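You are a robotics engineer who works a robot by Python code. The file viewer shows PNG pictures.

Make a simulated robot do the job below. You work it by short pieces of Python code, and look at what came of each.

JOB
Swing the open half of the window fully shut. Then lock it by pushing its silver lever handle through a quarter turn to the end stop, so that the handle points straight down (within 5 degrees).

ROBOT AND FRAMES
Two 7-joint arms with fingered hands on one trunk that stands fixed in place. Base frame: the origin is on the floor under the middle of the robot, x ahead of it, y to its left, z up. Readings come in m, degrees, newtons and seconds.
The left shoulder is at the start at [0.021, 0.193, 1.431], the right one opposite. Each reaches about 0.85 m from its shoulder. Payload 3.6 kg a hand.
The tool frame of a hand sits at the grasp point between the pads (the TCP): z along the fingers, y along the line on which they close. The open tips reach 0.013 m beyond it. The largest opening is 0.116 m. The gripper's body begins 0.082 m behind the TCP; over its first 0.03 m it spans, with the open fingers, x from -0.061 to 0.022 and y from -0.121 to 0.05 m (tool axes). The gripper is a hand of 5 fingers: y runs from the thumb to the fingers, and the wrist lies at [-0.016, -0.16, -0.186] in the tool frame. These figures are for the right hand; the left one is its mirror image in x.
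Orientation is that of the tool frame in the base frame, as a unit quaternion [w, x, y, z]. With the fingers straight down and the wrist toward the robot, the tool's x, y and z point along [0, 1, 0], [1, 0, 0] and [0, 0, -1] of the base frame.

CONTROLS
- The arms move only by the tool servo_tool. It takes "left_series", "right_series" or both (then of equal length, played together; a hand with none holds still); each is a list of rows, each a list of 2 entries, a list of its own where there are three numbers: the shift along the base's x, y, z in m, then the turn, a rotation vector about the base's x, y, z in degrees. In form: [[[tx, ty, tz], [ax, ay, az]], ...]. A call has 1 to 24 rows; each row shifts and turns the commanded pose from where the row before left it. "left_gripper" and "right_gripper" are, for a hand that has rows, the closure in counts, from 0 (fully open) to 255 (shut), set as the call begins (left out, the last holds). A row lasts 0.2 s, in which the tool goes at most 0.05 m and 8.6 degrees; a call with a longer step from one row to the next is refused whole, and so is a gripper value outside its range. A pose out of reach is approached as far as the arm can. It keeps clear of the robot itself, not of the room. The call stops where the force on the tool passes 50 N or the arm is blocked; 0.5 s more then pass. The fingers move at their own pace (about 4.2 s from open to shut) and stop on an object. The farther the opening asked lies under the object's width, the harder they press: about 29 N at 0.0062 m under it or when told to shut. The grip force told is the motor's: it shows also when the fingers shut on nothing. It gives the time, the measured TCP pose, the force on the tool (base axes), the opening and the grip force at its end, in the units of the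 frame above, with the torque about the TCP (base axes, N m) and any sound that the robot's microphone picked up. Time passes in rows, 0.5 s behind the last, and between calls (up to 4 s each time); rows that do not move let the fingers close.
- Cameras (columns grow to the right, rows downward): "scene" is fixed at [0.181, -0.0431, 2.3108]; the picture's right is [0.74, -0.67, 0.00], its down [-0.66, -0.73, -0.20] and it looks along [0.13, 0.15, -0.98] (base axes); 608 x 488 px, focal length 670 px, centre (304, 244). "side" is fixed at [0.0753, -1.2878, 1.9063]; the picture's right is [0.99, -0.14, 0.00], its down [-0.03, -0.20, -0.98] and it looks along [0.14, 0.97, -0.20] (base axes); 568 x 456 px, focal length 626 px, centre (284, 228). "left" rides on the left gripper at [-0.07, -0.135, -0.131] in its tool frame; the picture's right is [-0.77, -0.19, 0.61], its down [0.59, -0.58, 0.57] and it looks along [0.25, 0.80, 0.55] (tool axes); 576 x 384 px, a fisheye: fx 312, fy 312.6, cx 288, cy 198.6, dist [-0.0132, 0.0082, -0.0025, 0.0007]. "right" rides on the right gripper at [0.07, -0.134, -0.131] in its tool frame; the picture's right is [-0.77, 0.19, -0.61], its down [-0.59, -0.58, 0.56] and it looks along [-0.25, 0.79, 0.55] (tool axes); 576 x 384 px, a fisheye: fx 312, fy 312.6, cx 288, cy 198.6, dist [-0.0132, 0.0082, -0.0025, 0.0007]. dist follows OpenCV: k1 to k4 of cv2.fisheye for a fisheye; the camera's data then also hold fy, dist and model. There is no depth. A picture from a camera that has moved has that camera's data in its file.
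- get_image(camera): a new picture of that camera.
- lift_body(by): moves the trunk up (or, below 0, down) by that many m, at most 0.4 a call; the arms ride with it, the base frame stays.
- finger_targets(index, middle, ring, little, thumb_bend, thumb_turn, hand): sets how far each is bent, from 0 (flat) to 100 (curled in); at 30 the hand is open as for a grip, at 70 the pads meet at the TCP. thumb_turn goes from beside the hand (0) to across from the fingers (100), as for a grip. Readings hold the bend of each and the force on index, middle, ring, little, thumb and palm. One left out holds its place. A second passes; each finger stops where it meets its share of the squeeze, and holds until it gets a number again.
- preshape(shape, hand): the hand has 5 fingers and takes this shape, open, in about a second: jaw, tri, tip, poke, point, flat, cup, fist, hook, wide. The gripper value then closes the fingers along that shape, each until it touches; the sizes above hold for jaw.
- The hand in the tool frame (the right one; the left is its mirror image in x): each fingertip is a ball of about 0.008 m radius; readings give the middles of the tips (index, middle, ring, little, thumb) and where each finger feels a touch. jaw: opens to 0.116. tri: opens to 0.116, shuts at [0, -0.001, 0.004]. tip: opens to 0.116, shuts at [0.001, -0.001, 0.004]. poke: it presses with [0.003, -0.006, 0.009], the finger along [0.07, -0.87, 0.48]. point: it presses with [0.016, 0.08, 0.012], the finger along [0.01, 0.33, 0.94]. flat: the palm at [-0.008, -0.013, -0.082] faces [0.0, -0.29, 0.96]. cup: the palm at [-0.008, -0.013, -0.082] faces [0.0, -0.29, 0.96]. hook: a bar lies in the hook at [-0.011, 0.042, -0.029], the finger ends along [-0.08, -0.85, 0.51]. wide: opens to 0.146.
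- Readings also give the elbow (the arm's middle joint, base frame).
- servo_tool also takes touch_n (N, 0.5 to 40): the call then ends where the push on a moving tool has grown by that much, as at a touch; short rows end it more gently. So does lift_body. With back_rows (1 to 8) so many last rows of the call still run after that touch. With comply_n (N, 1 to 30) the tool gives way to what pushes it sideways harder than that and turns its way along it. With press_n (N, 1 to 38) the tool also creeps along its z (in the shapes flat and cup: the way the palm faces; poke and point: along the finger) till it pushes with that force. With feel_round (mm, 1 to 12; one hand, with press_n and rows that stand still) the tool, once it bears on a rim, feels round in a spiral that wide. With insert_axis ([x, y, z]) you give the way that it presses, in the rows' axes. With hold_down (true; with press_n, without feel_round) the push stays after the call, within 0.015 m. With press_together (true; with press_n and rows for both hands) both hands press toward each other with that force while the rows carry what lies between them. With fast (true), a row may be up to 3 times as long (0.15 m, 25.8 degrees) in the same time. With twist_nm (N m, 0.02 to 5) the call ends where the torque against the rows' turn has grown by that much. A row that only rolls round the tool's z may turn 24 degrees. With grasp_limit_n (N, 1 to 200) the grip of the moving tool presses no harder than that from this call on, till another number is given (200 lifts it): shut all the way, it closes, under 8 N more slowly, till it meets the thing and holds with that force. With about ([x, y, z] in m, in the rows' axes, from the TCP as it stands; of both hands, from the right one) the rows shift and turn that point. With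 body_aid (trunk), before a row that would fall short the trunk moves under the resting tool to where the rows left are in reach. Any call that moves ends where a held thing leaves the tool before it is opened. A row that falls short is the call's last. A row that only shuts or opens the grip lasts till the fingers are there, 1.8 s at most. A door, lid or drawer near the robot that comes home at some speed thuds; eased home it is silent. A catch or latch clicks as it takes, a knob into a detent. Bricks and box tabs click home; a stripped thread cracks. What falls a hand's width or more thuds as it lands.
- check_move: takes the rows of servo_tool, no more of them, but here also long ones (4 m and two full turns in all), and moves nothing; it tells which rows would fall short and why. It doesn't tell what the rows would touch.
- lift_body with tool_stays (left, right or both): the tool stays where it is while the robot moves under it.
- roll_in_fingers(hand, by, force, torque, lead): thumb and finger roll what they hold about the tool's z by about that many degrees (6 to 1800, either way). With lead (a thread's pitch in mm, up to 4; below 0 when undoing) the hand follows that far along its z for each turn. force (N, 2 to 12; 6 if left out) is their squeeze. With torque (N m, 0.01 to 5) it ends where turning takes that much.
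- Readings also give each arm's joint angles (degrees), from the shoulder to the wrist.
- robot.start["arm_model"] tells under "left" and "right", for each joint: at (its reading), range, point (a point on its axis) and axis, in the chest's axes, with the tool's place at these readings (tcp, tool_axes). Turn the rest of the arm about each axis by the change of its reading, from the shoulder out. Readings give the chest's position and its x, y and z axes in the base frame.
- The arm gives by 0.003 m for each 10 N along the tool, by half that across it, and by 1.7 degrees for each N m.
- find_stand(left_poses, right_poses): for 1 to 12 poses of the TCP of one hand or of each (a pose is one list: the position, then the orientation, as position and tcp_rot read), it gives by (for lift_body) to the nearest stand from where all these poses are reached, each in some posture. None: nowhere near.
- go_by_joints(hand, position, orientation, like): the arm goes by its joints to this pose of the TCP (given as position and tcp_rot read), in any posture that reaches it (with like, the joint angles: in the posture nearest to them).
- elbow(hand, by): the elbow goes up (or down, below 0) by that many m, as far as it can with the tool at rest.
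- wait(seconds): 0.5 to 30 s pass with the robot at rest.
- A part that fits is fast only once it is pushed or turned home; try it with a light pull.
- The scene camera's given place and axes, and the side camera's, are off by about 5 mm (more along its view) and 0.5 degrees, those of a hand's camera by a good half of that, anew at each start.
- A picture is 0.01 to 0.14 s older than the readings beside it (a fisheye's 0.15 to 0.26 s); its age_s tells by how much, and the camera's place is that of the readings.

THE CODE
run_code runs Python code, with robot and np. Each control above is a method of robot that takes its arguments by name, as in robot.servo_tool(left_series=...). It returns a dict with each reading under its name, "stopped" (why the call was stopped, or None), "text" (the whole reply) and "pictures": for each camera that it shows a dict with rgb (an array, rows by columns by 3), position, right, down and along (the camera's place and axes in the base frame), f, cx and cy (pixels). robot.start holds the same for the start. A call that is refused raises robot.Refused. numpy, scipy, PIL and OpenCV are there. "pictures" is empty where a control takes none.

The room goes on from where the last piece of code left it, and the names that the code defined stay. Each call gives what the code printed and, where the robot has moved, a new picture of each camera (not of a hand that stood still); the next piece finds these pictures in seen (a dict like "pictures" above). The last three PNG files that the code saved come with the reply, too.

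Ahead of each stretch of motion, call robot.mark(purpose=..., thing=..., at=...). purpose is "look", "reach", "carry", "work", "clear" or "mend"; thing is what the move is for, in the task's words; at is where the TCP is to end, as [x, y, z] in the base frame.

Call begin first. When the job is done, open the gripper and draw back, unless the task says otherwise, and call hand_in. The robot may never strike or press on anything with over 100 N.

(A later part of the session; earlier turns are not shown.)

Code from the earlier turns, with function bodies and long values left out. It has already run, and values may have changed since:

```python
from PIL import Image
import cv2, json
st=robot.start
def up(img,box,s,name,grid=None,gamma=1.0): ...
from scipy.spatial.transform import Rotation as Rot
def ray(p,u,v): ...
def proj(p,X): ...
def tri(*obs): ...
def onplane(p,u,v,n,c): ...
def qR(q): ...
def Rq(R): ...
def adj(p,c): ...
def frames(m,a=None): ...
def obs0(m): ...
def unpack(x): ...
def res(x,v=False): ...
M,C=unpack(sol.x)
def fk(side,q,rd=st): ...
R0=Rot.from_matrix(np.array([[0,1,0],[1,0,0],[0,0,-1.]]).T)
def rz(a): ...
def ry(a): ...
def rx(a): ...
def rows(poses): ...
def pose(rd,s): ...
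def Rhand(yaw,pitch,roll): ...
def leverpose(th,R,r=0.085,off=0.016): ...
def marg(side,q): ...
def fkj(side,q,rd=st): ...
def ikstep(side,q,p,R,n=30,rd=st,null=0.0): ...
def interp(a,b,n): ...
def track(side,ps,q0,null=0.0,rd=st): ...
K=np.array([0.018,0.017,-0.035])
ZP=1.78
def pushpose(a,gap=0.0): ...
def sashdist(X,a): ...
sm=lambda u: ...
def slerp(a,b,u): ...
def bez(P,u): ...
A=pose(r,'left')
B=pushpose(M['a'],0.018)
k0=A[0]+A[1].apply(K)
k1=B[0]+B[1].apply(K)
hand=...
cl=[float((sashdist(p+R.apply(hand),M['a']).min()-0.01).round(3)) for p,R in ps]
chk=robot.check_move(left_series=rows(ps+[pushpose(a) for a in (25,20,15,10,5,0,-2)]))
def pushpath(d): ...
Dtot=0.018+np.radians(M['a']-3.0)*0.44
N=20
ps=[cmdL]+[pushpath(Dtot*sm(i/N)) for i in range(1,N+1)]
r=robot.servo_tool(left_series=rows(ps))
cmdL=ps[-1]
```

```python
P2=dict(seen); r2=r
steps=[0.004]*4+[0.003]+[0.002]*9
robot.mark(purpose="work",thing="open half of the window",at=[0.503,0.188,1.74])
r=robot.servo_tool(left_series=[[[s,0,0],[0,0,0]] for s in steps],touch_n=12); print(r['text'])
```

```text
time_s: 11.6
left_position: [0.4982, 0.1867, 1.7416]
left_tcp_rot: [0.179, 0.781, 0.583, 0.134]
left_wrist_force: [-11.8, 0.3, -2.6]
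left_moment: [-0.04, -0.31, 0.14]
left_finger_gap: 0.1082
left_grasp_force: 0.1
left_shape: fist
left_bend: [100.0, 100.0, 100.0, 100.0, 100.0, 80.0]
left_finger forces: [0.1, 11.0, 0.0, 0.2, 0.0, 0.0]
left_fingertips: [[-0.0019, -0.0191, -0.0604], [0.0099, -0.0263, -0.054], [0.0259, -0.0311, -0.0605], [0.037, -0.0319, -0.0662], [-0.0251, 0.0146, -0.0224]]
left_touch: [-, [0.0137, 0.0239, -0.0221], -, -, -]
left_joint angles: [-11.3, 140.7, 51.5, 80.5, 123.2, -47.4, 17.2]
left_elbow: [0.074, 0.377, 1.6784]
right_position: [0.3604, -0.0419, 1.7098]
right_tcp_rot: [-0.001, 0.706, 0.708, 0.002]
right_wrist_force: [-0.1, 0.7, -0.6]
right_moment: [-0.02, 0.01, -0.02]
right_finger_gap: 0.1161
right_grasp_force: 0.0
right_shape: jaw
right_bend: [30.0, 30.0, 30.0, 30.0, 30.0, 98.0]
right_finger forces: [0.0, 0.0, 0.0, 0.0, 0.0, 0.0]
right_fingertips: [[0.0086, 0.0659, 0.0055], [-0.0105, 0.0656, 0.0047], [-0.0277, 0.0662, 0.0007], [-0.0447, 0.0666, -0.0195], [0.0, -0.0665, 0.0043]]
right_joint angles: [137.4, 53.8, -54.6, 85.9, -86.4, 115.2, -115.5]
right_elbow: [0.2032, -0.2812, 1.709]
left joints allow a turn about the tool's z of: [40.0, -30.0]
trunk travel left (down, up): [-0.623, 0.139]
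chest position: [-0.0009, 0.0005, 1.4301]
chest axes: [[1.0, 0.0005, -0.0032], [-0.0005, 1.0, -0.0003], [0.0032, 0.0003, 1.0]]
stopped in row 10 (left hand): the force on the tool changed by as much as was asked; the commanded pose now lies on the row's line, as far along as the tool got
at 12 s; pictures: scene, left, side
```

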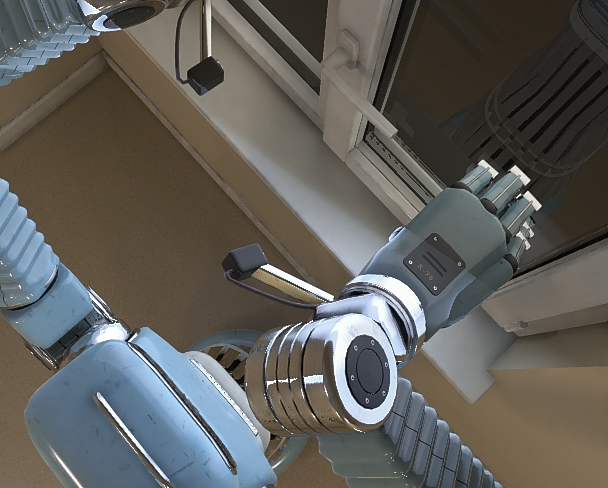

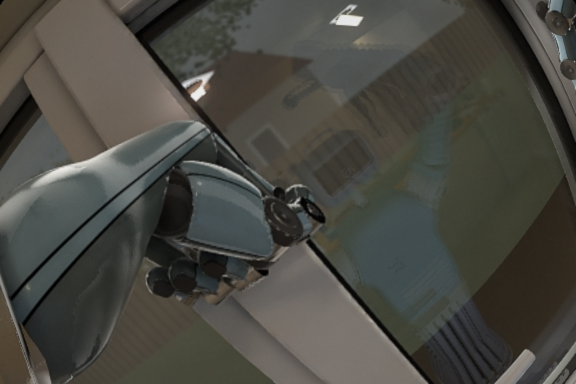

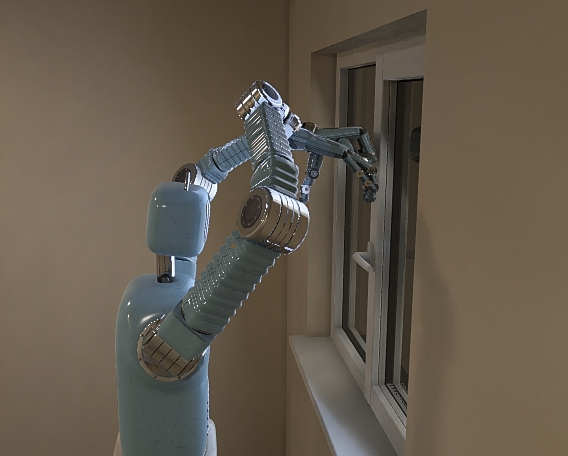

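```python
P3=dict(seen); r3=r
g=robot.get_image(camera='right'); P3['right']=g['pictures']['right']
p,R=pose(r,'left'); print('contact',p+R.apply([0.0137, 0.0239, -0.0221]))
p,R=pose(r2,'left'); print('contact before',p+R.apply([0.0135, 0.0252, -0.0227]))
for a in (1,0.5,0,-0.5):
    _,Ga=frames(M,a)
    X=np.array([Ga(M['Sh']-M['Ll'],-M['dl'],M['zl']),Ga(M['W'],M['df'],M['zb']),Ga(M['W']-M['ws'],M['df'],M['zb']),Ga(M['W']-M['wg'],M['dg'],M['zb']+M['wg'])])
    print(a,[ (k,(proj(adj(P3[k],C[k]),X)-.5).round(1).tolist()) for k in('scene','side','right')])
up(P3['scene']['rgb'],(300,10,440,190),6,'a.png',10,0.7)
up(P3['side']['rgb'],(330,225,420,420),6,'b.png',10,0.7)
up(P3['right']['rgb'],(0,90,240,330),5,'c.png',10,0.7)
```

```text
contact [0.5135 0.1964 1.7719]
contact before [0.4937 0.1972 1.7713]
1 [('scene', [[392.4, 137.0], [321.3, 141.6], [342.8, 163.4], [360.9, 141.3]]), ('side', [[368.2, 268.0], [363.3, 396.0], [369.4, 406.1], [383.4, 384.0]]), ('right', [[132.2, 204.8], [53.5, 250.9], [71.5, 265.6], [83.0, 244.8]])]
0.5 [('scene', [[393.9, 135.4], [322.9, 140.2], [344.2, 162.2], [362.5, 140.1]]), ('side', [[369.3, 268.0], [364.7, 395.9], [370.8, 406.0], [384.8, 384.0]]), ('right', [[133.2, 203.3], [54.5, 249.8], [72.4, 264.5], [84.0, 243.8]])]
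0 [('scene', [[395.3, 133.8], [324.6, 138.8], [345.6, 160.9], [364.1, 139.0]]), ('side', [[370.4, 267.9], [366.2, 395.8], [372.1, 406.0], [386.2, 384.0]]), ('right', [[134.1, 201.9], [55.5, 248.6], [73.2, 263.5], [85.0, 242.9]])]
-0.5 [('scene', [[396.8, 132.2], [326.2, 137.4], [347.1, 159.7], [365.7, 137.9]]), ('side', [[371.5, 267.8], [367.7, 395.7], [373.4, 405.9], [387.5, 384.0]]), ('right', [[135.0, 200.5], [56.5, 247.5], [74.1, 262.5], [85.9, 242.0]])]
at 12 s; pictures: a.png, b.png, c.png
```

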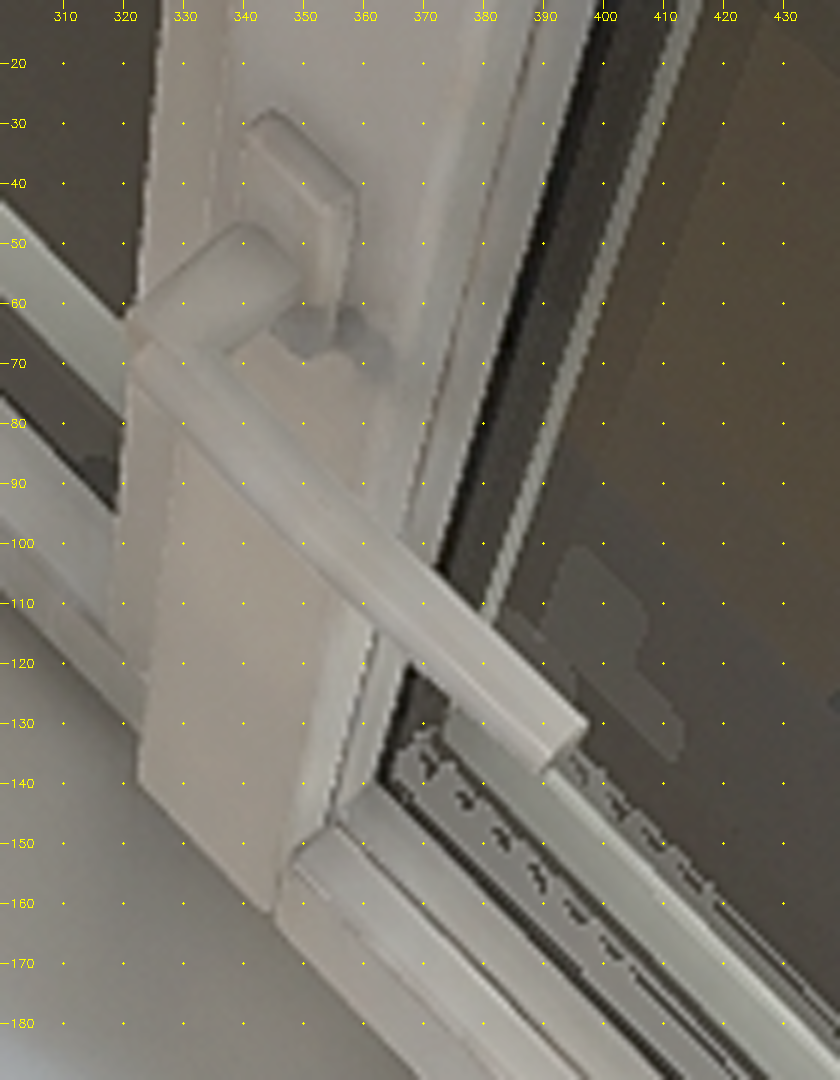

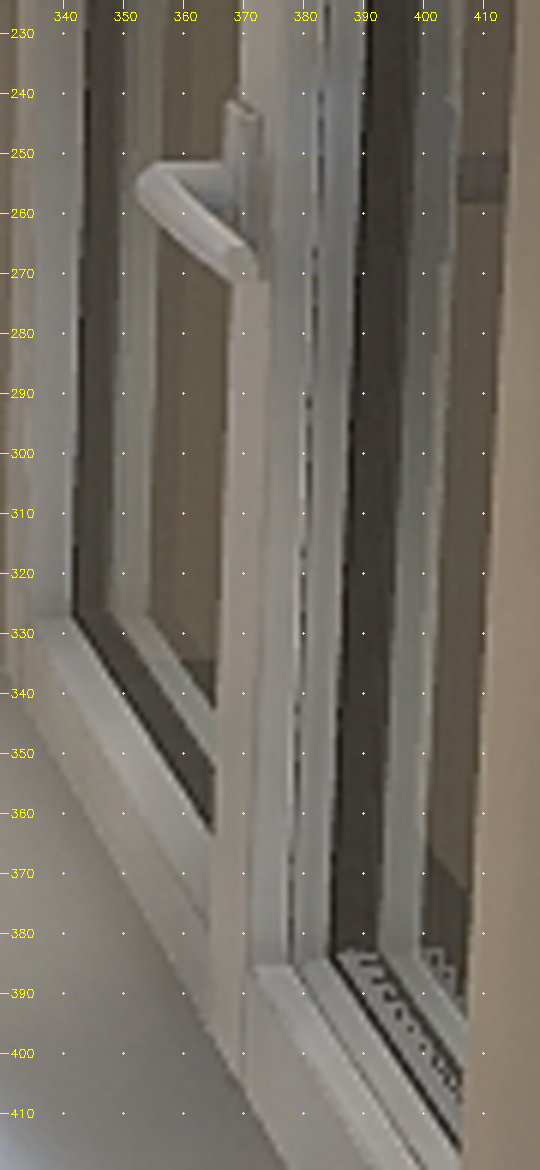

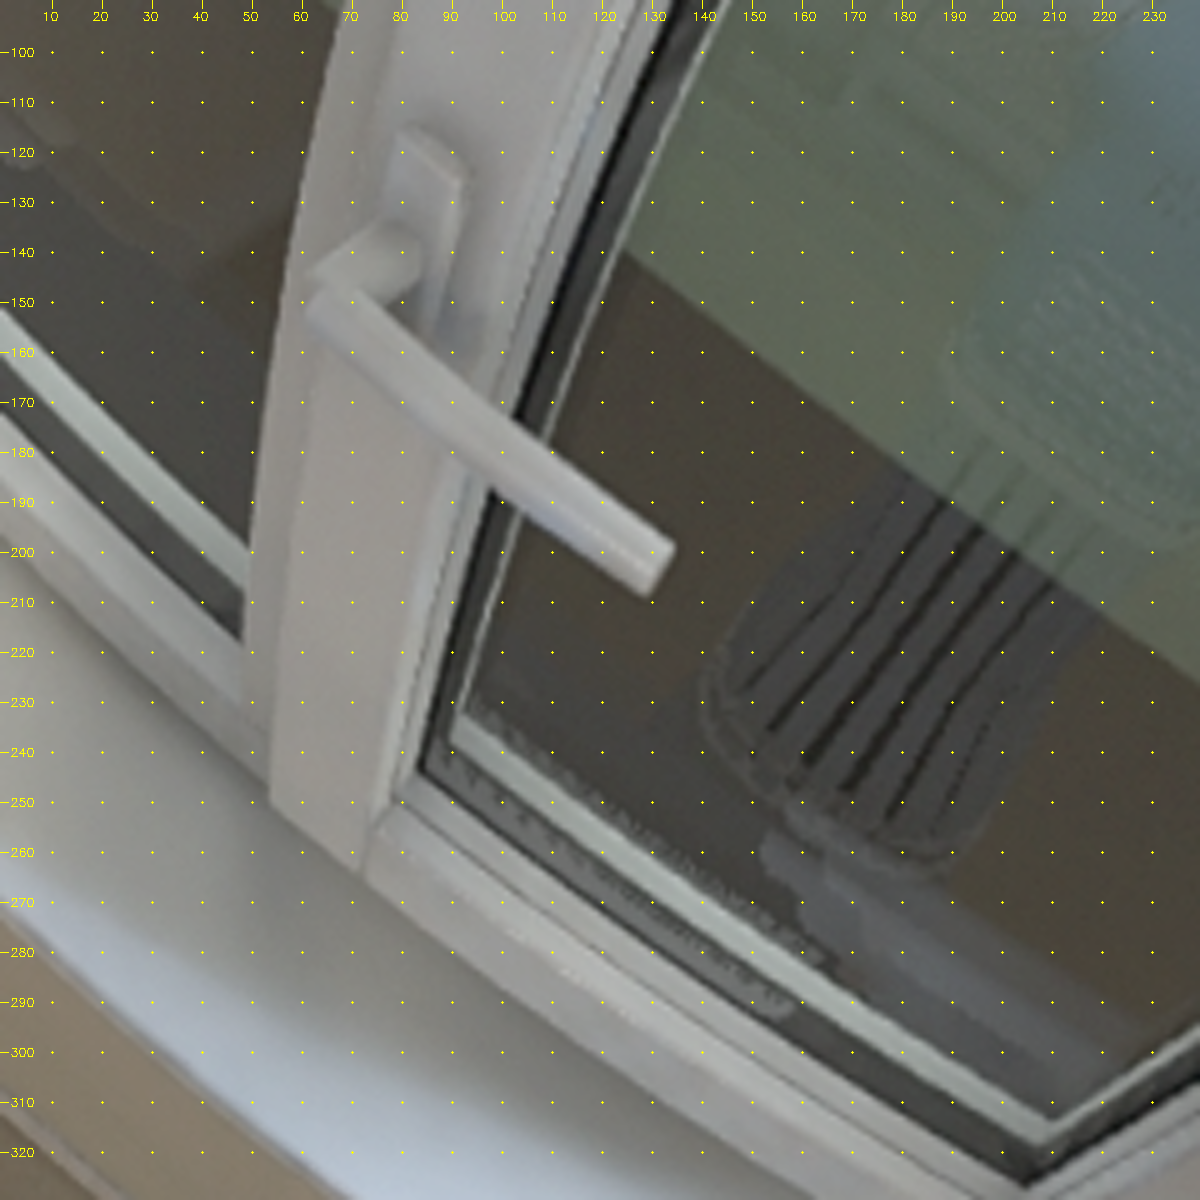

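```python
from scipy.ndimage import map_coordinates, gaussian_filter1d
def edgefit(img,a,b,w=3,n=40,sign=0):
    g=img.astype(float).mean(2); a=np.array(a,float);b=np.array(b,float); d=(b-a)/np.linalg.norm(b-a); nn=np.array([-d[1],d[0]])
    ts=np.arange(-w,w+.01,.1); out=[]; prof=[]
    for u in np.linspace(0,1,n):
        c=a+(b-a)*u
        v=np.mean([map_coordinates(g,[(c+k*d)[1]+ts*nn[1],(c+k*d)[0]+ts*nn[0]],order=1) for k in(-1,0,1)],0)
        prof.append((c,gaussian_filter1d(v,6,order=1,mode='nearest')))
    if sign==0:
        m=np.mean([p for c,p in prof],0); sign=np.sign(m[np.abs(m).argmax()])
    return np.array([c+ts[(p*sign).argmax()]*nn for c,p in prof])
def linedir(cam,pts,n,c):
    X=np.array([onplane(cam,u+.5,v+.5,n,c) for u,v in pts])
    for it in range(3):
        m=X.mean(0); d=np.linalg.svd(X-m)[2][0]; e=np.linalg.norm((X-m)-np.outer((X-m)@d,d),axis=1); keep=e<=max(2.2*np.sqrt((e**2).mean()),1e-4); X=X[keep]
    return m,d,np.sqrt((e**2).mean())
def sashangle(pic):
    Sc=adj(pic,C['scene']); im=pic['rgb']
    for nm,a,b,z in[('sill',(218,126),(346,268),M['zs']),('frame foot',(228,31),(318,127),M['zs']),('sash bottom',(326,143),(392,216),M['zb']),('gasket',(366,144),(418,199),M['zb']+M['wg']),('fixed pane',(240,11),(312,88),1.15)]:
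        m,d,e=linedir(Sc,edgefit(im,a,b),[0,0,1],z); d=d*np.sign(d[1]); print(nm,m,round(np.degrees(np.arctan2(-d[0],d[1])),2),round(e,5))
sashangle(P3['scene'])
Q={k:adj(P3[k],C[k]) for k in P3}
print('tip',tri((Q['scene'],394.2,134.7),(Q['side'],370,268.8),(Q['right'],132.7,204.5),(Q['left'],530.5,353.5)))
print('root',tri((Q['scene'],325.5,67.5),(Q['side'],355.5,255.5),(Q['right'],65,149.5)))
print('rosette top R',tri((Q['scene'],355.5,45),(Q['side'],370.5,245),(Q['right'],91,126.5)))
print('rosette top L',tri((Q['scene'],341.5,31.5),(Q['side'],367.8,242),(Q['right'],79.5,117)))
up(P3['left']['rgb'],(0,0,576,384),2,'a.png',50,0.7)
```

```text
sill [0.3904 0.2083 1.0866] -0.29 0.00052
frame foot [0.5345 0.3993 1.0866] -0.01 9e-05
sash bottom [0.5143 0.1324 1.1184] -0.0 9e-05
gasket [0.5497 0.097  1.18  ] 0.01 0.0001
fixed pane [0.5582 0.4151 1.15  ] -0.03 8e-05
tip (array([0.4731, 0.0866, 1.5173]), [[-0.2, 0.5], [-0.0, 0.2], [0.2, -1.0], [0.4, 0.1]])
root (array([0.4695, 0.2087, 1.5192]), [[-0.1, 0.4], [0.0, 0.1], [0.1, -0.5]])
rosette top R (array([0.5052, 0.1975, 1.5482]), [[-1.3, 0.5], [0.3, 0.0], [0.7, -0.3]])
rosette top L (array([0.504 , 0.2206, 1.5501]), [[-0.8, 0.8], [0.1, 0.2], [0.6, -1.0]])
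at 12 s; pictures: a.png
```

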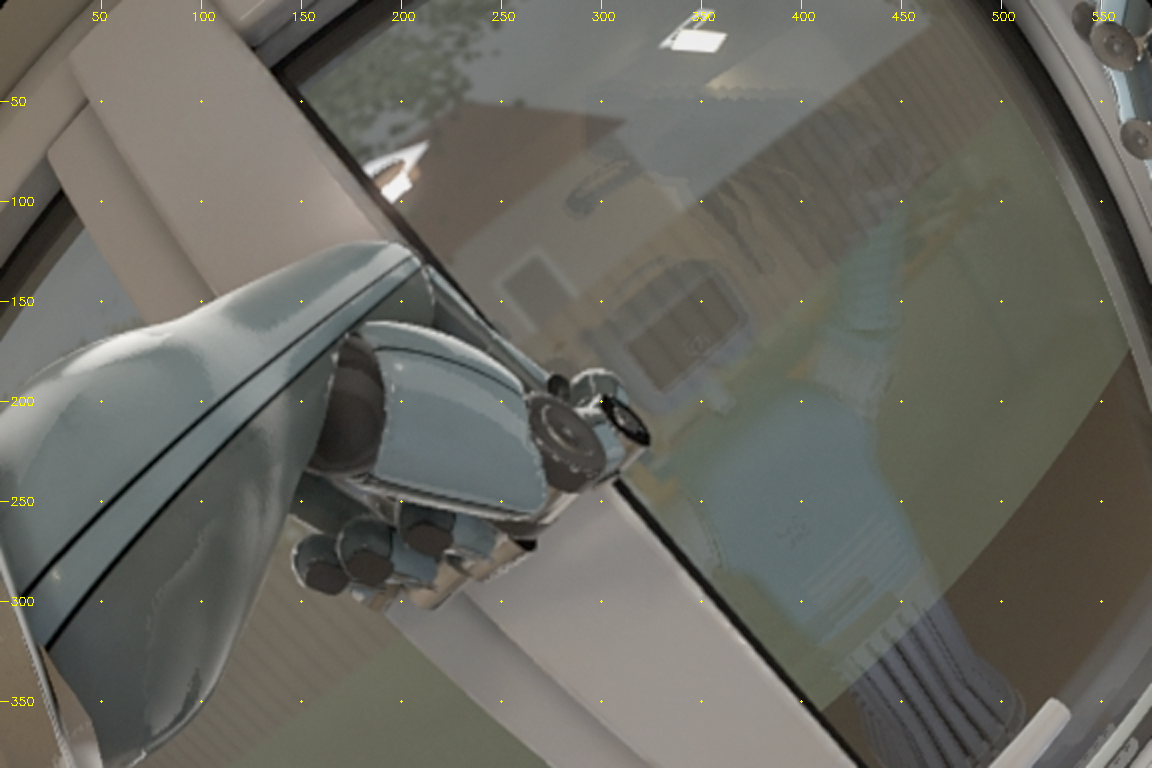

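```python
robot.mark(purpose="reach",thing="silver lever handle",at=[0.37,0.095,1.51])
r=robot.preshape(shape='flat',hand='right'); print(r['text'])
```

```text
time_s: 12.5
left_position: [0.4977, 0.1865, 1.7414]
left_tcp_rot: [0.179, 0.781, 0.583, 0.134]
left_wrist_force: [-11.8, 1.1, -3.4]
left_moment: [-0.06, -0.29, 0.12]
left_finger_gap: 0.1082
left_grasp_force: 0.1
left_shape: fist
left_bend: [100.0, 100.0, 100.0, 100.0, 100.0, 80.0]
left_finger forces: [0.1, 11.6, 0.0, 0.0, 0.0, 0.0]
left_fingertips: [[-0.0019, -0.0191, -0.0604], [0.0099, -0.0263, -0.054], [0.0259, -0.0311, -0.0605], [0.037, -0.0319, -0.0662], [-0.0251, 0.0146, -0.0224]]
left_touch: [-, [0.0143, 0.0253, -0.0224], -, -, -]
left_joint angles: [-11.3, 140.6, 51.4, 80.6, 123.1, -47.3, 17.3]
left_elbow: [0.074, 0.377, 1.6784]
right_position: [0.3599, -0.0419, 1.71]
right_tcp_rot: [-0.001, 0.706, 0.708, 0.002]
right_wrist_force: [0.8, -0.8, -0.5]
right_moment: [0.0, -0.04, -0.04]
right_finger_gap: 0.1082
right_grasp_force: 0.1
right_shape: flat
right_bend: [3.0, 2.0, 3.0, 6.0, 72.0, 4.0]
right_finger forces: [0.0, 0.0, 0.1, 0.1, 0.1, 0.1]
right_fingertips: [[0.0131, 0.1112, -0.0316], [-0.011, 0.1251, -0.0268], [-0.0362, 0.1132, -0.0288], [-0.0569, 0.0817, -0.0382], [0.0475, 0.0479, -0.0606]]
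right_joint angles: [137.5, 53.8, -54.6, 85.9, -86.4, 115.2, -115.4]
right_elbow: [0.2023, -0.2816, 1.7117]
trunk travel left (down, up): [-0.623, 0.139]
chest position: [-0.0012, 0.0006, 1.4301]
chest axes: [[1.0, 0.0001, -0.0029], [-0.0001, 1.0, -0.0003], [0.0029, 0.0003, 1.0]]
at 12 s; pictures: scene, right, side
```

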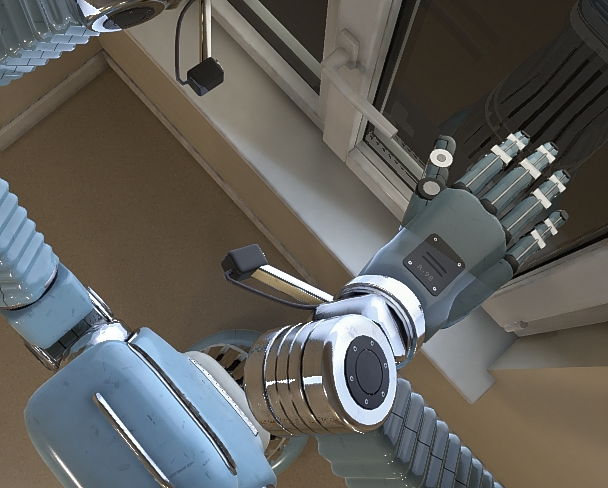

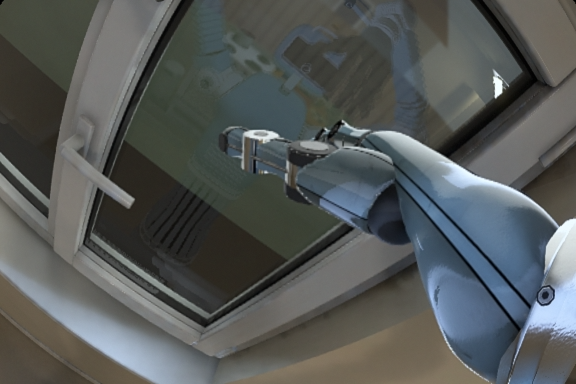

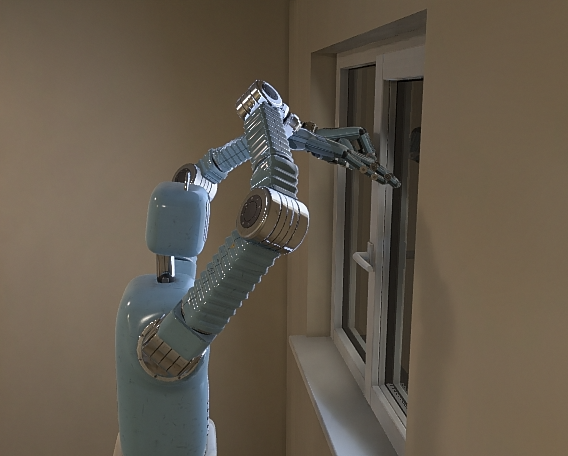

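```python
r4=r
tips=np.array(r['right_fingertips']); mcp=np.array([[0.010,0.018,-0.066],[-0.011,0.022,-0.064],[-0.031,0.016,-0.065],[-0.05,0.005,-0.07],[0.045,0.0,-0.085]])
ft=tips[1]-mcp[1]; ft/=np.linalg.norm(ft); lt=np.array([1.,0,0]); nt=np.cross(lt,ft); Bt=np.array([lt,ft,nt]).T; print(ft,nt)
SP=np.array([0.472,0.2085,1.5185])
def lev(th):
    t=np.radians(th); return np.array([0,-np.cos(t),-np.sin(t)]),np.array([0,np.sin(t),-np.cos(t)])
def lp(th,gap=0.0,y0=14,p0=20,y1=18,p1=22,rr=0.083):
    u,tn=lev(th); w=th/90
    f=(rz(y0+(y1-y0)*w)*ry(p0+(p1-p0)*w)).apply([1,0,0])
    n=np.cross(f,u); n/=np.linalg.norm(n); n*=np.sign(n@tn); l=np.cross(f,n)
    R=Rot.from_matrix(np.array([l,f,n]).T@Bt.T)
    c=tips[1]-0.024*ft
    return (SP+rr*u-0.016*n-gap*tn-R.apply(c),R)
def fingerdist(P,th):
    u,tn=lev(th); Lp=SP+np.linspace(0,.122,62)[:,None]*u; out=[]
    for a,b in zip(mcp,tips):
        X=P[0]+P[1].apply(a+(b-a)*np.linspace(0,1,60)[:,None]); d=np.linalg.norm(X[:,None]-Lp[None],axis=2); i,j=np.unravel_index(d.argmin(),d.shape); out.append((round(float(d.min())-0.016,4),round(j*0.002,3)))
    return out
for th in (0,30,60,90,96):
    P=lp(th); print(th,P[0],'tipx',(P[0]+P[1].apply(tips))[:,0],'cam',P[0]+P[1].apply([.07,-.134,-.131]),[ (a,float(b)) for a,b in fingerdist(P,th)])
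ps=[pose(r,'right'),lp(0,0.012)]+[lp(th) for th in (0,15,30,45,60,75,90,100)]
track('right',ps,r['right_joint angles'],0.0,r)
print(robot.check_move(right_series=rows(ps))['text'])
```

```text
[0.     0.9406 0.3394] [ 0.     -0.3394  0.9406]
0 [0.3744 0.117  1.4999] tipx [0.4809 0.4995 0.4933 0.4671 0.4123] cam [0.2313 0.1464 1.6366] [(-0.0002, 0.058), (0.0, 0.084), (-0.002, 0.108), (0.0026, 0.122), (0.059, 0.04)]
30 [0.3731 0.1485 1.4721] tipx [0.4864 0.5005 0.4898 0.46   0.4251] cam [0.2503 0.1312 1.629 ] [(-0.0001, 0.06), (0.0, 0.084), (-0.002, 0.108), (0.0077, 0.122), (0.0499, 0.026)]
60 [0.3766 0.1911 1.4629] tipx [0.4909 0.5001 0.4845 0.451  0.4371] cam [0.2687 0.1235 1.6171] [(-0.0001, 0.058), (0.0, 0.082), (-0.0021, 0.108), (0.0152, 0.122), (0.0371, 0.014)]
90 [0.3854 0.2347 1.4774] tipx [0.4937 0.4981 0.478  0.4411 0.4465] cam [0.284  0.12   1.6062] [(-0.0001, 0.058), (0.0, 0.082), (-0.0021, 0.11), (0.0223, 0.118), (0.0241, 0.006)]
96 [0.3878 0.2422 1.4831] tipx [0.4939 0.4975 0.4766 0.4392 0.4478] cam [0.2863 0.1193 1.604 ] [(-0.0, 0.058), (0.0, 0.082), (-0.0021, 0.11), (0.0234, 0.116), (0.022, 0.006)]
   [0.374 0.117 1.512] [121.  40. -60. 112. -97.  94. -89.] marg 21.0 elb [ 0.28 -0.23  1.65] wr [0.23 0.05 1.7 ]
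   [0.374 0.117 1.5  ] [121.  40. -60. 114. -98.  93. -87.] marg 22.0 elb [ 0.29 -0.23  1.64] wr [0.23 0.05 1.69]
   [0.373 0.131 1.484] [ 115.   41.  -59.  119. -102.   88.  -73.] marg 25.0 elb [ 0.3  -0.24  1.62] wr [0.23 0.04 1.66]
   [0.373 0.148 1.472] [ 110.   41.  -58.  123. -107.   84.  -59.] marg 21.0 elb [ 0.31 -0.25  1.6 ] wr [0.23 0.03 1.63]
   [0.374 0.169 1.465] [ 106.   40.  -58.  126. -115.   82.  -44.] marg 18.0 elb [ 0.32 -0.25  1.57] wr [0.23 0.03 1.61]
   [0.377 0.191 1.463] [ 101.   37.  -58.  128. -124.   81.  -30.] marg 16.0 elb [ 0.33 -0.24  1.55] wr [0.23 0.03 1.58]
   [0.38  0.214 1.467] [  97.   32.  -58.  128. -134.   81.  -17.] marg 16.0 elb [ 0.34 -0.22  1.52] wr [0.23 0.04 1.56]
   [0.385 0.235 1.477] [  93.   27.  -58.  127. -144.   83.   -4.] marg 17.0 elb [ 0.35 -0.2   1.49] wr [0.23 0.06 1.54]
   [0.39  0.247 1.487] [  91.   22.  -57.  126. -151.   85.    5.] marg 13.0 elb [ 0.35 -0.18  1.47] wr [0.22 0.07 1.53]
every row is in reach
right fingertips at the last pose, as now bent (base frame): [[0.497, 0.21, 1.452], [0.5, 0.214, 1.424], [0.479, 0.214, 1.406], [0.441, 0.208, 1.399], [0.452, 0.182, 1.509]]
at 12 s; pictures: scene, side
```

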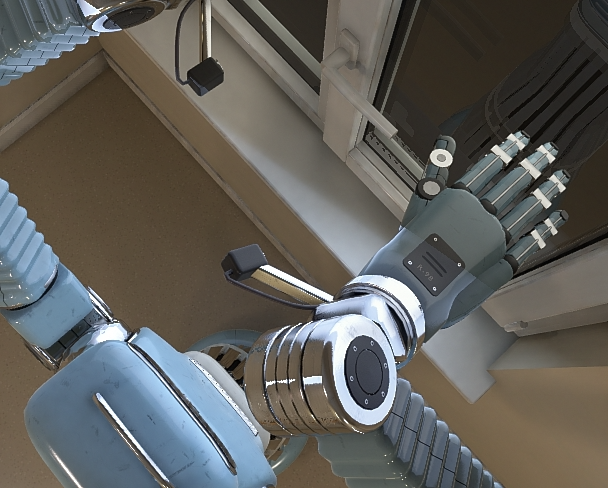

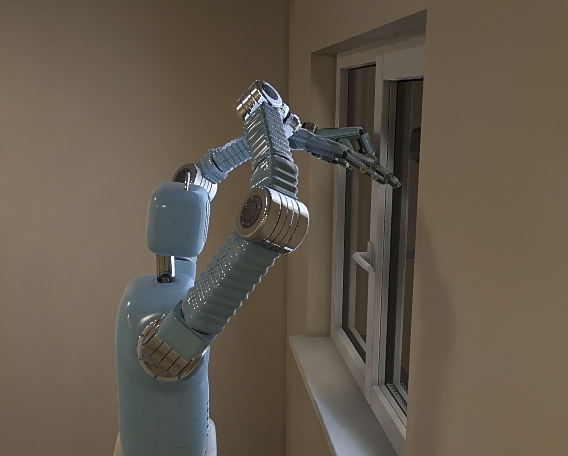

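```python
def lp(th,gap=0.0,y0=14,p0=20,y1=18,p1=23,rr=0.085):
    u,tn=lev(th); w=th/90
    f=(rz(y0+(y1-y0)*w)*ry(p0+(p1-p0)*w)).apply([1,0,0])
    n=np.cross(f,u); n/=np.linalg.norm(n); n*=np.sign(n@tn); l=np.cross(f,n)
    R=Rot.from_rotvec(-np.radians(2+2*w)*f)*Rot.from_matrix(np.array([l,f,n]).T@Bt.T)
    c=tips[1]-0.023*ft
    return (SP+rr*u-0.016*n-gap*tn-R.apply(c),R)
for th in (0,45,90): print(th,[(a,float(b)) for a,b in fingerdist(lp(th),th)])
A=pose(st,'right'); B=lp(0,0.012); N=12
ps=[A]+[(A[0]+(B[0]-A[0])*sm(i/N),slerp(A[1],B[1],sm(i/N))) for i in range(1,N+1)]
chk=robot.check_move(right_series=rows(ps+[lp(th) for th in (0,15,30,45,60,75,90,100)])); print(chk['text'])
if chk['text'].startswith('every'):
    robot.mark(purpose="reach",thing="silver lever handle",at=B[0].tolist())
    r=robot.servo_tool(right_series=rows(ps)); print(r['text']); cmdR=B
    p,R=pose(r,'right'); print(p-B[0],np.degrees((R*B[1].inv()).as_rotvec()),p+R.apply(r['right_fingertips']))
```

```text
0 [(-0.001, 0.06), (0.0, 0.084), (-0.0011, 0.11), (0.0055, 0.122), (0.0594, 0.042)]
45 [(-0.0014, 0.062), (0.0, 0.086), (-0.0008, 0.11), (0.0139, 0.122), (0.0433, 0.022)]
90 [(-0.0017, 0.06), (0.0, 0.086), (-0.0004, 0.112), (0.0249, 0.118), (0.0216, 0.008)]
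every row is in reach
right fingertips at the last pose, as now bent (base frame): [[0.492, 0.211, 1.45], [0.495, 0.214, 1.422], [0.473, 0.212, 1.404], [0.436, 0.204, 1.397], [0.447, 0.186, 1.509]]
time_s: 16.0
left_position: [0.4967, 0.1879, 1.7416]
left_tcp_rot: [0.178, 0.781, 0.583, 0.135]
left_wrist_force: [-12.4, 0.2, -3.3]
left_moment: [-0.07, -0.3, 0.14]
left_finger_gap: 0.1082
left_grasp_force: 0.1
left_shape: fist
left_bend: [100.0, 100.0, 100.0, 100.0, 100.0, 80.0]
left_finger forces: [0.0, 11.6, 0.1, 0.0, 0.0, 0.1]
left_fingertips: [[-0.0019, -0.0191, -0.0604], [0.0099, -0.0263, -0.054], [0.0259, -0.0311, -0.0605], [0.037, -0.0319, -0.0662], [-0.0251, 0.0146, -0.0224]]
left_touch: [-, [0.0141, 0.0253, -0.0224], -, -, -]
left_joint angles: [-11.2, 140.5, 51.4, 80.8, 123.0, -47.3, 17.4]
left_elbow: [0.074, 0.377, 1.6784]
right_position: [0.3737, 0.1131, 1.5101]
right_tcp_rot: [-0.017, 0.625, 0.78, 0.014]
right_wrist_force: [0.6, -0.6, 0.3]
right_moment: [0.0, 0.03, -0.04]
right_finger_gap: 0.1082
right_grasp_force: 0.0
right_shape: flat
right_bend: [0.0, 0.0, 0.0, 0.0, 73.0, 0.0]
right_finger forces: [0.0, 0.0, 0.0, 0.0, 0.0, 0.1]
right_fingertips: [[0.0127, 0.1153, -0.0362], [-0.0125, 0.1284, -0.0303], [-0.0362, 0.1168, -0.0349], [-0.0612, 0.0857, -0.0466], [0.0407, 0.0513, -0.0623]]
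right_joint angles: [129.9, 43.7, -69.9, 112.7, -91.5, 85.5, -88.9]
right_elbow: [0.2556, -0.2365, 1.6799]
right joints allow a turn about the tool's z of: [70.0, -60.0]
trunk travel left (down, up): [-0.623, 0.139]
chest position: [-0.0011, 0.0007, 1.4303]
chest axes: [[1.0, 0.0002, -0.0029], [-0.0002, 1.0, -0.0004], [0.0029, 0.0004, 1.0]]
[-0.0002  0.0006 -0.0017] [-0.124  -0.2503 -0.4345] [[0.4838 0.1491 1.5469]
 [0.502  0.1276 1.5399]
 [0.4959 0.1018 1.5434]
 [0.4711 0.0701 1.554 ]
 [0.4155 0.1613 1.5742]]
at 16 s; pictures: scene, right, side
```

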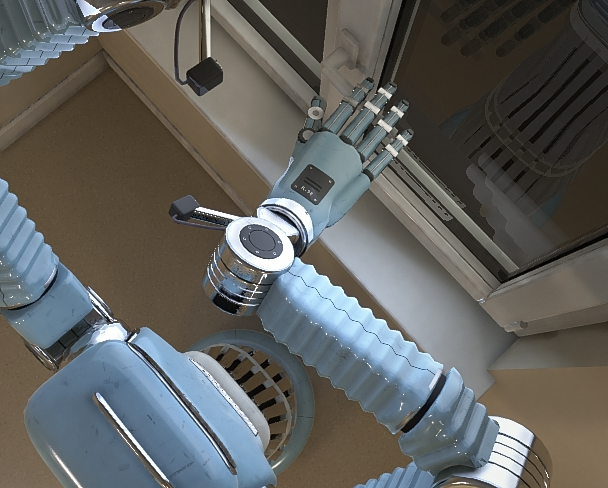

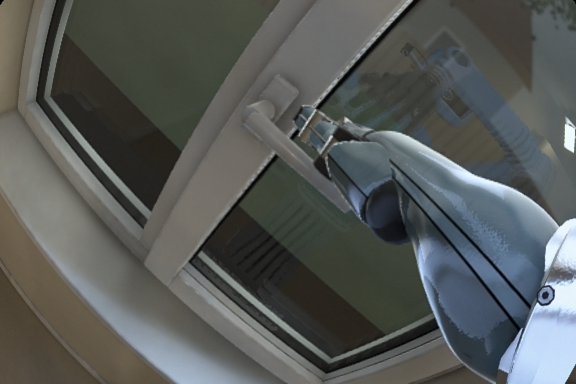

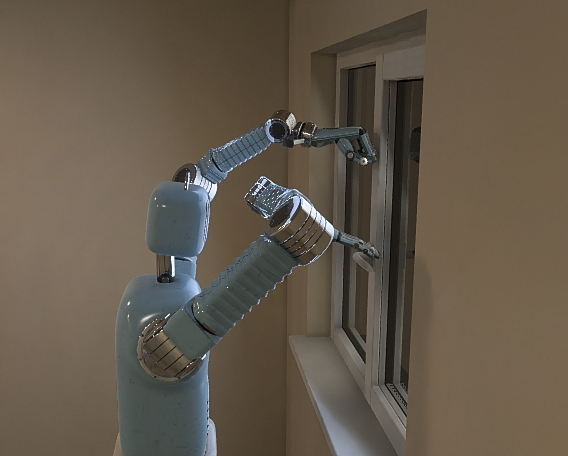

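```python
P5=dict(seen)
tips=np.array(r['right_fingertips'])
def lp(th,gap=0.0,y0=14,p0=20,y1=18,p1=23,rr=0.087):
    u,tn=lev(th); w=th/90
    f=(rz(y0+(y1-y0)*w)*ry(p0+(p1-p0)*w)).apply([1,0,0])
    n=np.cross(f,u); n/=np.linalg.norm(n); n*=np.sign(n@tn); l=np.cross(f,n)
    R=Rot.from_rotvec(-np.radians(2+1*w)*f)*Rot.from_matrix(np.array([l,f,n]).T@Bt.T)
    c=tips[1]-(0.025-0.003*w)*ft
    return (SP+rr*u-0.016*n-gap*tn-R.apply(c),R)
for th in (0,45,75,90,96): P=lp(th); print(th,P[0],(P[0]+P[1].apply(tips))[:,0],[(a,float(b)) for a,b in fingerdist(P,th)])
ps=[cmdR,lp(0,0.004)]+[lp(th) for th in range(0,76,5)]
robot.mark(purpose="work",thing="silver lever handle",at=lp(90)[0].tolist())
r=robot.servo_tool(right_series=rows(ps),touch_n=22); print(r['text'])
if not r['stopped']: cmdR=ps[-1]
p,R=pose(r,'right'); print(p-ps[-1][0],np.degrees((R*ps[-1][1].inv()).as_rotvec()),p+R.apply(r['right_fingertips']))
```

```text
0 [0.3721 0.1118 1.4957] [0.4821 0.5004 0.4945 0.47   0.4138] [(-0.0, 0.062), (-0.001, 0.086), (0.0002, 0.11), (0.0108, 0.122), (0.0553, 0.048)]
45 [0.3699 0.1674 1.4593] [0.489  0.5001 0.4879 0.4571 0.4299] [(-0.0005, 0.062), (-0.0009, 0.086), (0.0009, 0.11), (0.0182, 0.122), (0.0423, 0.03)]
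75 [0.3752 0.2155 1.4626] [0.4922 0.498  0.481  0.4455 0.4396] [(-0.0009, 0.06), (-0.0009, 0.086), (0.0014, 0.112), (0.0256, 0.122), (0.0296, 0.018)]
90 [0.3803 0.2382 1.4741] [0.493  0.4962 0.477  0.4392 0.4434] [(-0.0011, 0.06), (-0.0009, 0.086), (0.0016, 0.112), (0.0292, 0.122), (0.0236, 0.014)]
96 [0.3828 0.2464 1.4805] [0.493  0.4954 0.4753 0.4367 0.4445] [(-0.0011, 0.06), (-0.0009, 0.086), (0.0017, 0.112), (0.0304, 0.12), (0.0215, 0.012)]
time_s: 18.9
left_position: [0.4968, 0.1876, 1.7419]
left_tcp_rot: [0.18, 0.78, 0.583, 0.137]
left_wrist_force: [-8.4, 0.4, -2.2]
left_moment: [-0.04, -0.26, 0.09]
left_finger_gap: 0.1082
left_grasp_force: 0.1
left_shape: fist
left_bend: [100.0, 100.0, 100.0, 100.0, 100.0, 80.0]
left_finger forces: [0.0, 8.7, 0.1, 0.0, 0.0, 0.1]
left_fingertips: [[-0.0019, -0.0191, -0.0604], [0.0099, -0.0263, -0.054], [0.0259, -0.0311, -0.0605], [0.037, -0.0319, -0.0662], [-0.0251, 0.0146, -0.0224]]
left_touch: [-, [0.0144, 0.0243, -0.0222], -, -, -]
left_joint angles: [-10.7, 140.2, 51.1, 81.5, 122.3, -46.9, 18.1]
left_elbow: [0.0716, 0.3792, 1.6787]
right_position: [0.3751, 0.1322, 1.4917]
right_tcp_rot: [-0.107, 0.65, 0.74, 0.138]
right_wrist_force: [3.9, -0.7, 10.6]
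right_moment: [-0.34, -0.91, 0.07]
right_finger_gap: 0.1082
right_grasp_force: 0.1
right_shape: flat
right_bend: [0.0, 1.0, 0.0, 0.0, 73.0, 0.0]
right_finger forces: [0.0, 0.0, 11.0, 0.0, 0.0, 0.1]
right_fingertips: [[0.0129, 0.1142, -0.0349], [-0.012, 0.1282, -0.0296], [-0.0365, 0.1152, -0.0349], [-0.0612, 0.0857, -0.0466], [0.0407, 0.0513, -0.0623]]
right_touch: [-, -, [-0.037, 0.0996, -0.0419], -, -]
right_joint angles: [125.6, 45.8, -70.2, 122.9, -102.6, 79.2, -65.0]
right_elbow: [0.2683, -0.2516, 1.663]
right joints allow a turn about the tool's z of: [90.0, -50.0]
trunk travel left (down, up): [-0.623, 0.139]
chest position: [-0.0006, 0.001, 1.4302]
chest axes: [[1.0, -0.0002, -0.0035], [0.0002, 1.0, -0.0001], [0.0035, 0.0001, 1.0]]
stopped in row 8 (right hand): the force on the tool changed by as much as was asked; the commanded pose now lies on the row's line, as far along as the tool got
[-0.0001 -0.0833  0.0291] [-45.299  -19.8387  13.0868] [[0.4858 0.1457 1.5363]
 [0.5031 0.1259 1.5238]
 [0.4934 0.0997 1.5197]
 [0.4672 0.0692 1.5204]
 [0.4192 0.1548 1.5673]]
at 19 s; pictures: scene, right, side
```

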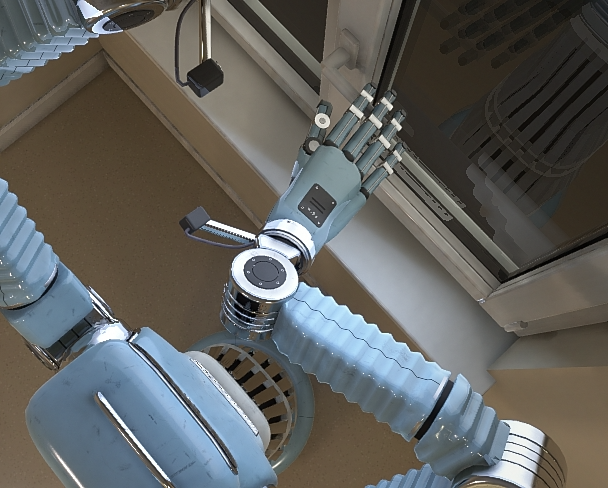

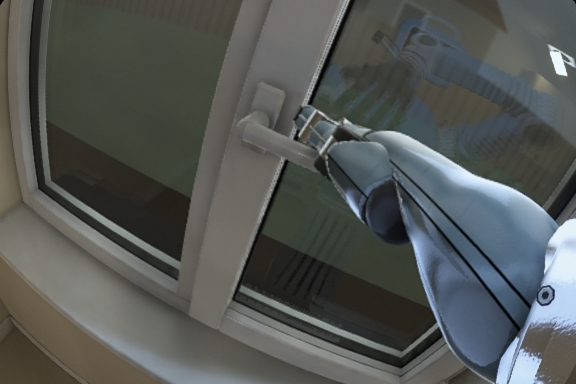

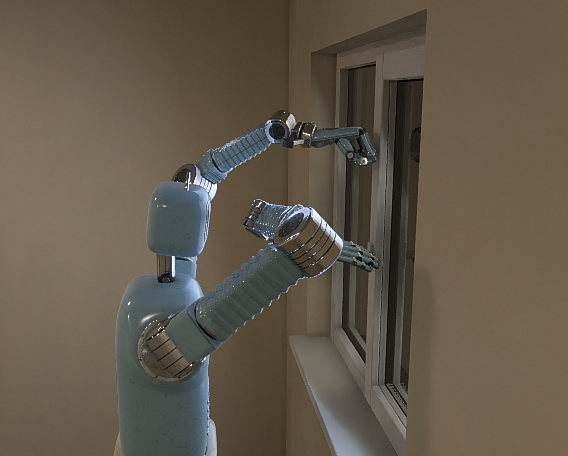

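```python
P6=dict(seen); r6=r
p,R=pose(r,'right'); print('touch',p+R.apply([-0.037, 0.0996, -0.0419]))
for th in (10,15,20,25): P=lp(th); print(th,p-P[0],np.degrees((R*P[1].inv()).as_rotvec()))
def overlay(pic,k,box,s,name,ths=(0,10),gamma=0.7):
    x0,y0,x1,y1=box; c=np.ascontiguousarray(pic['rgb'][y0:y1,x0:x1]); c=(255*(c/255.)**gamma).astype(np.uint8)
    c=cv2.resize(c,None,fx=s,fy=s,interpolation=cv2.INTER_CUBIC); cam=adj(pic,C[k])
    for th,col in zip(ths,[(255,0,0),(0,255,0),(0,128,255)]):
        for uv in proj(cam,SP+np.linspace(0,.122,12)[:,None]*lev(th)[0]):
            cv2.circle(c,(int((uv[0]-x0)*s),int((uv[1]-y0)*s)),2,col,-1)
    Image.fromarray(c).save(name)
overlay(P5['right'],'right',(220,60,380,230),6,'a.png')
overlay(P6['right'],'right',(220,60,380,230),6,'b.png')
overlay(P6['scene'],'scene',(300,20,430,180),6,'c.png')
```

```text
touch [0.4778 0.095  1.525 ]
10 [0.0045 0.011  0.0074] [ 8.6823 -3.4036 -3.2748]
15 [0.0051 0.0055 0.0125] [ 4.3814 -4.6499 -2.0777]
20 [ 0.0055 -0.0003  0.0171] [ 0.1407 -5.8925 -0.8841]
25 [ 0.0057 -0.0066  0.0213] [-4.0472 -7.1328  0.3087]
at 19 s; pictures: a.png, b.png, c.png
```

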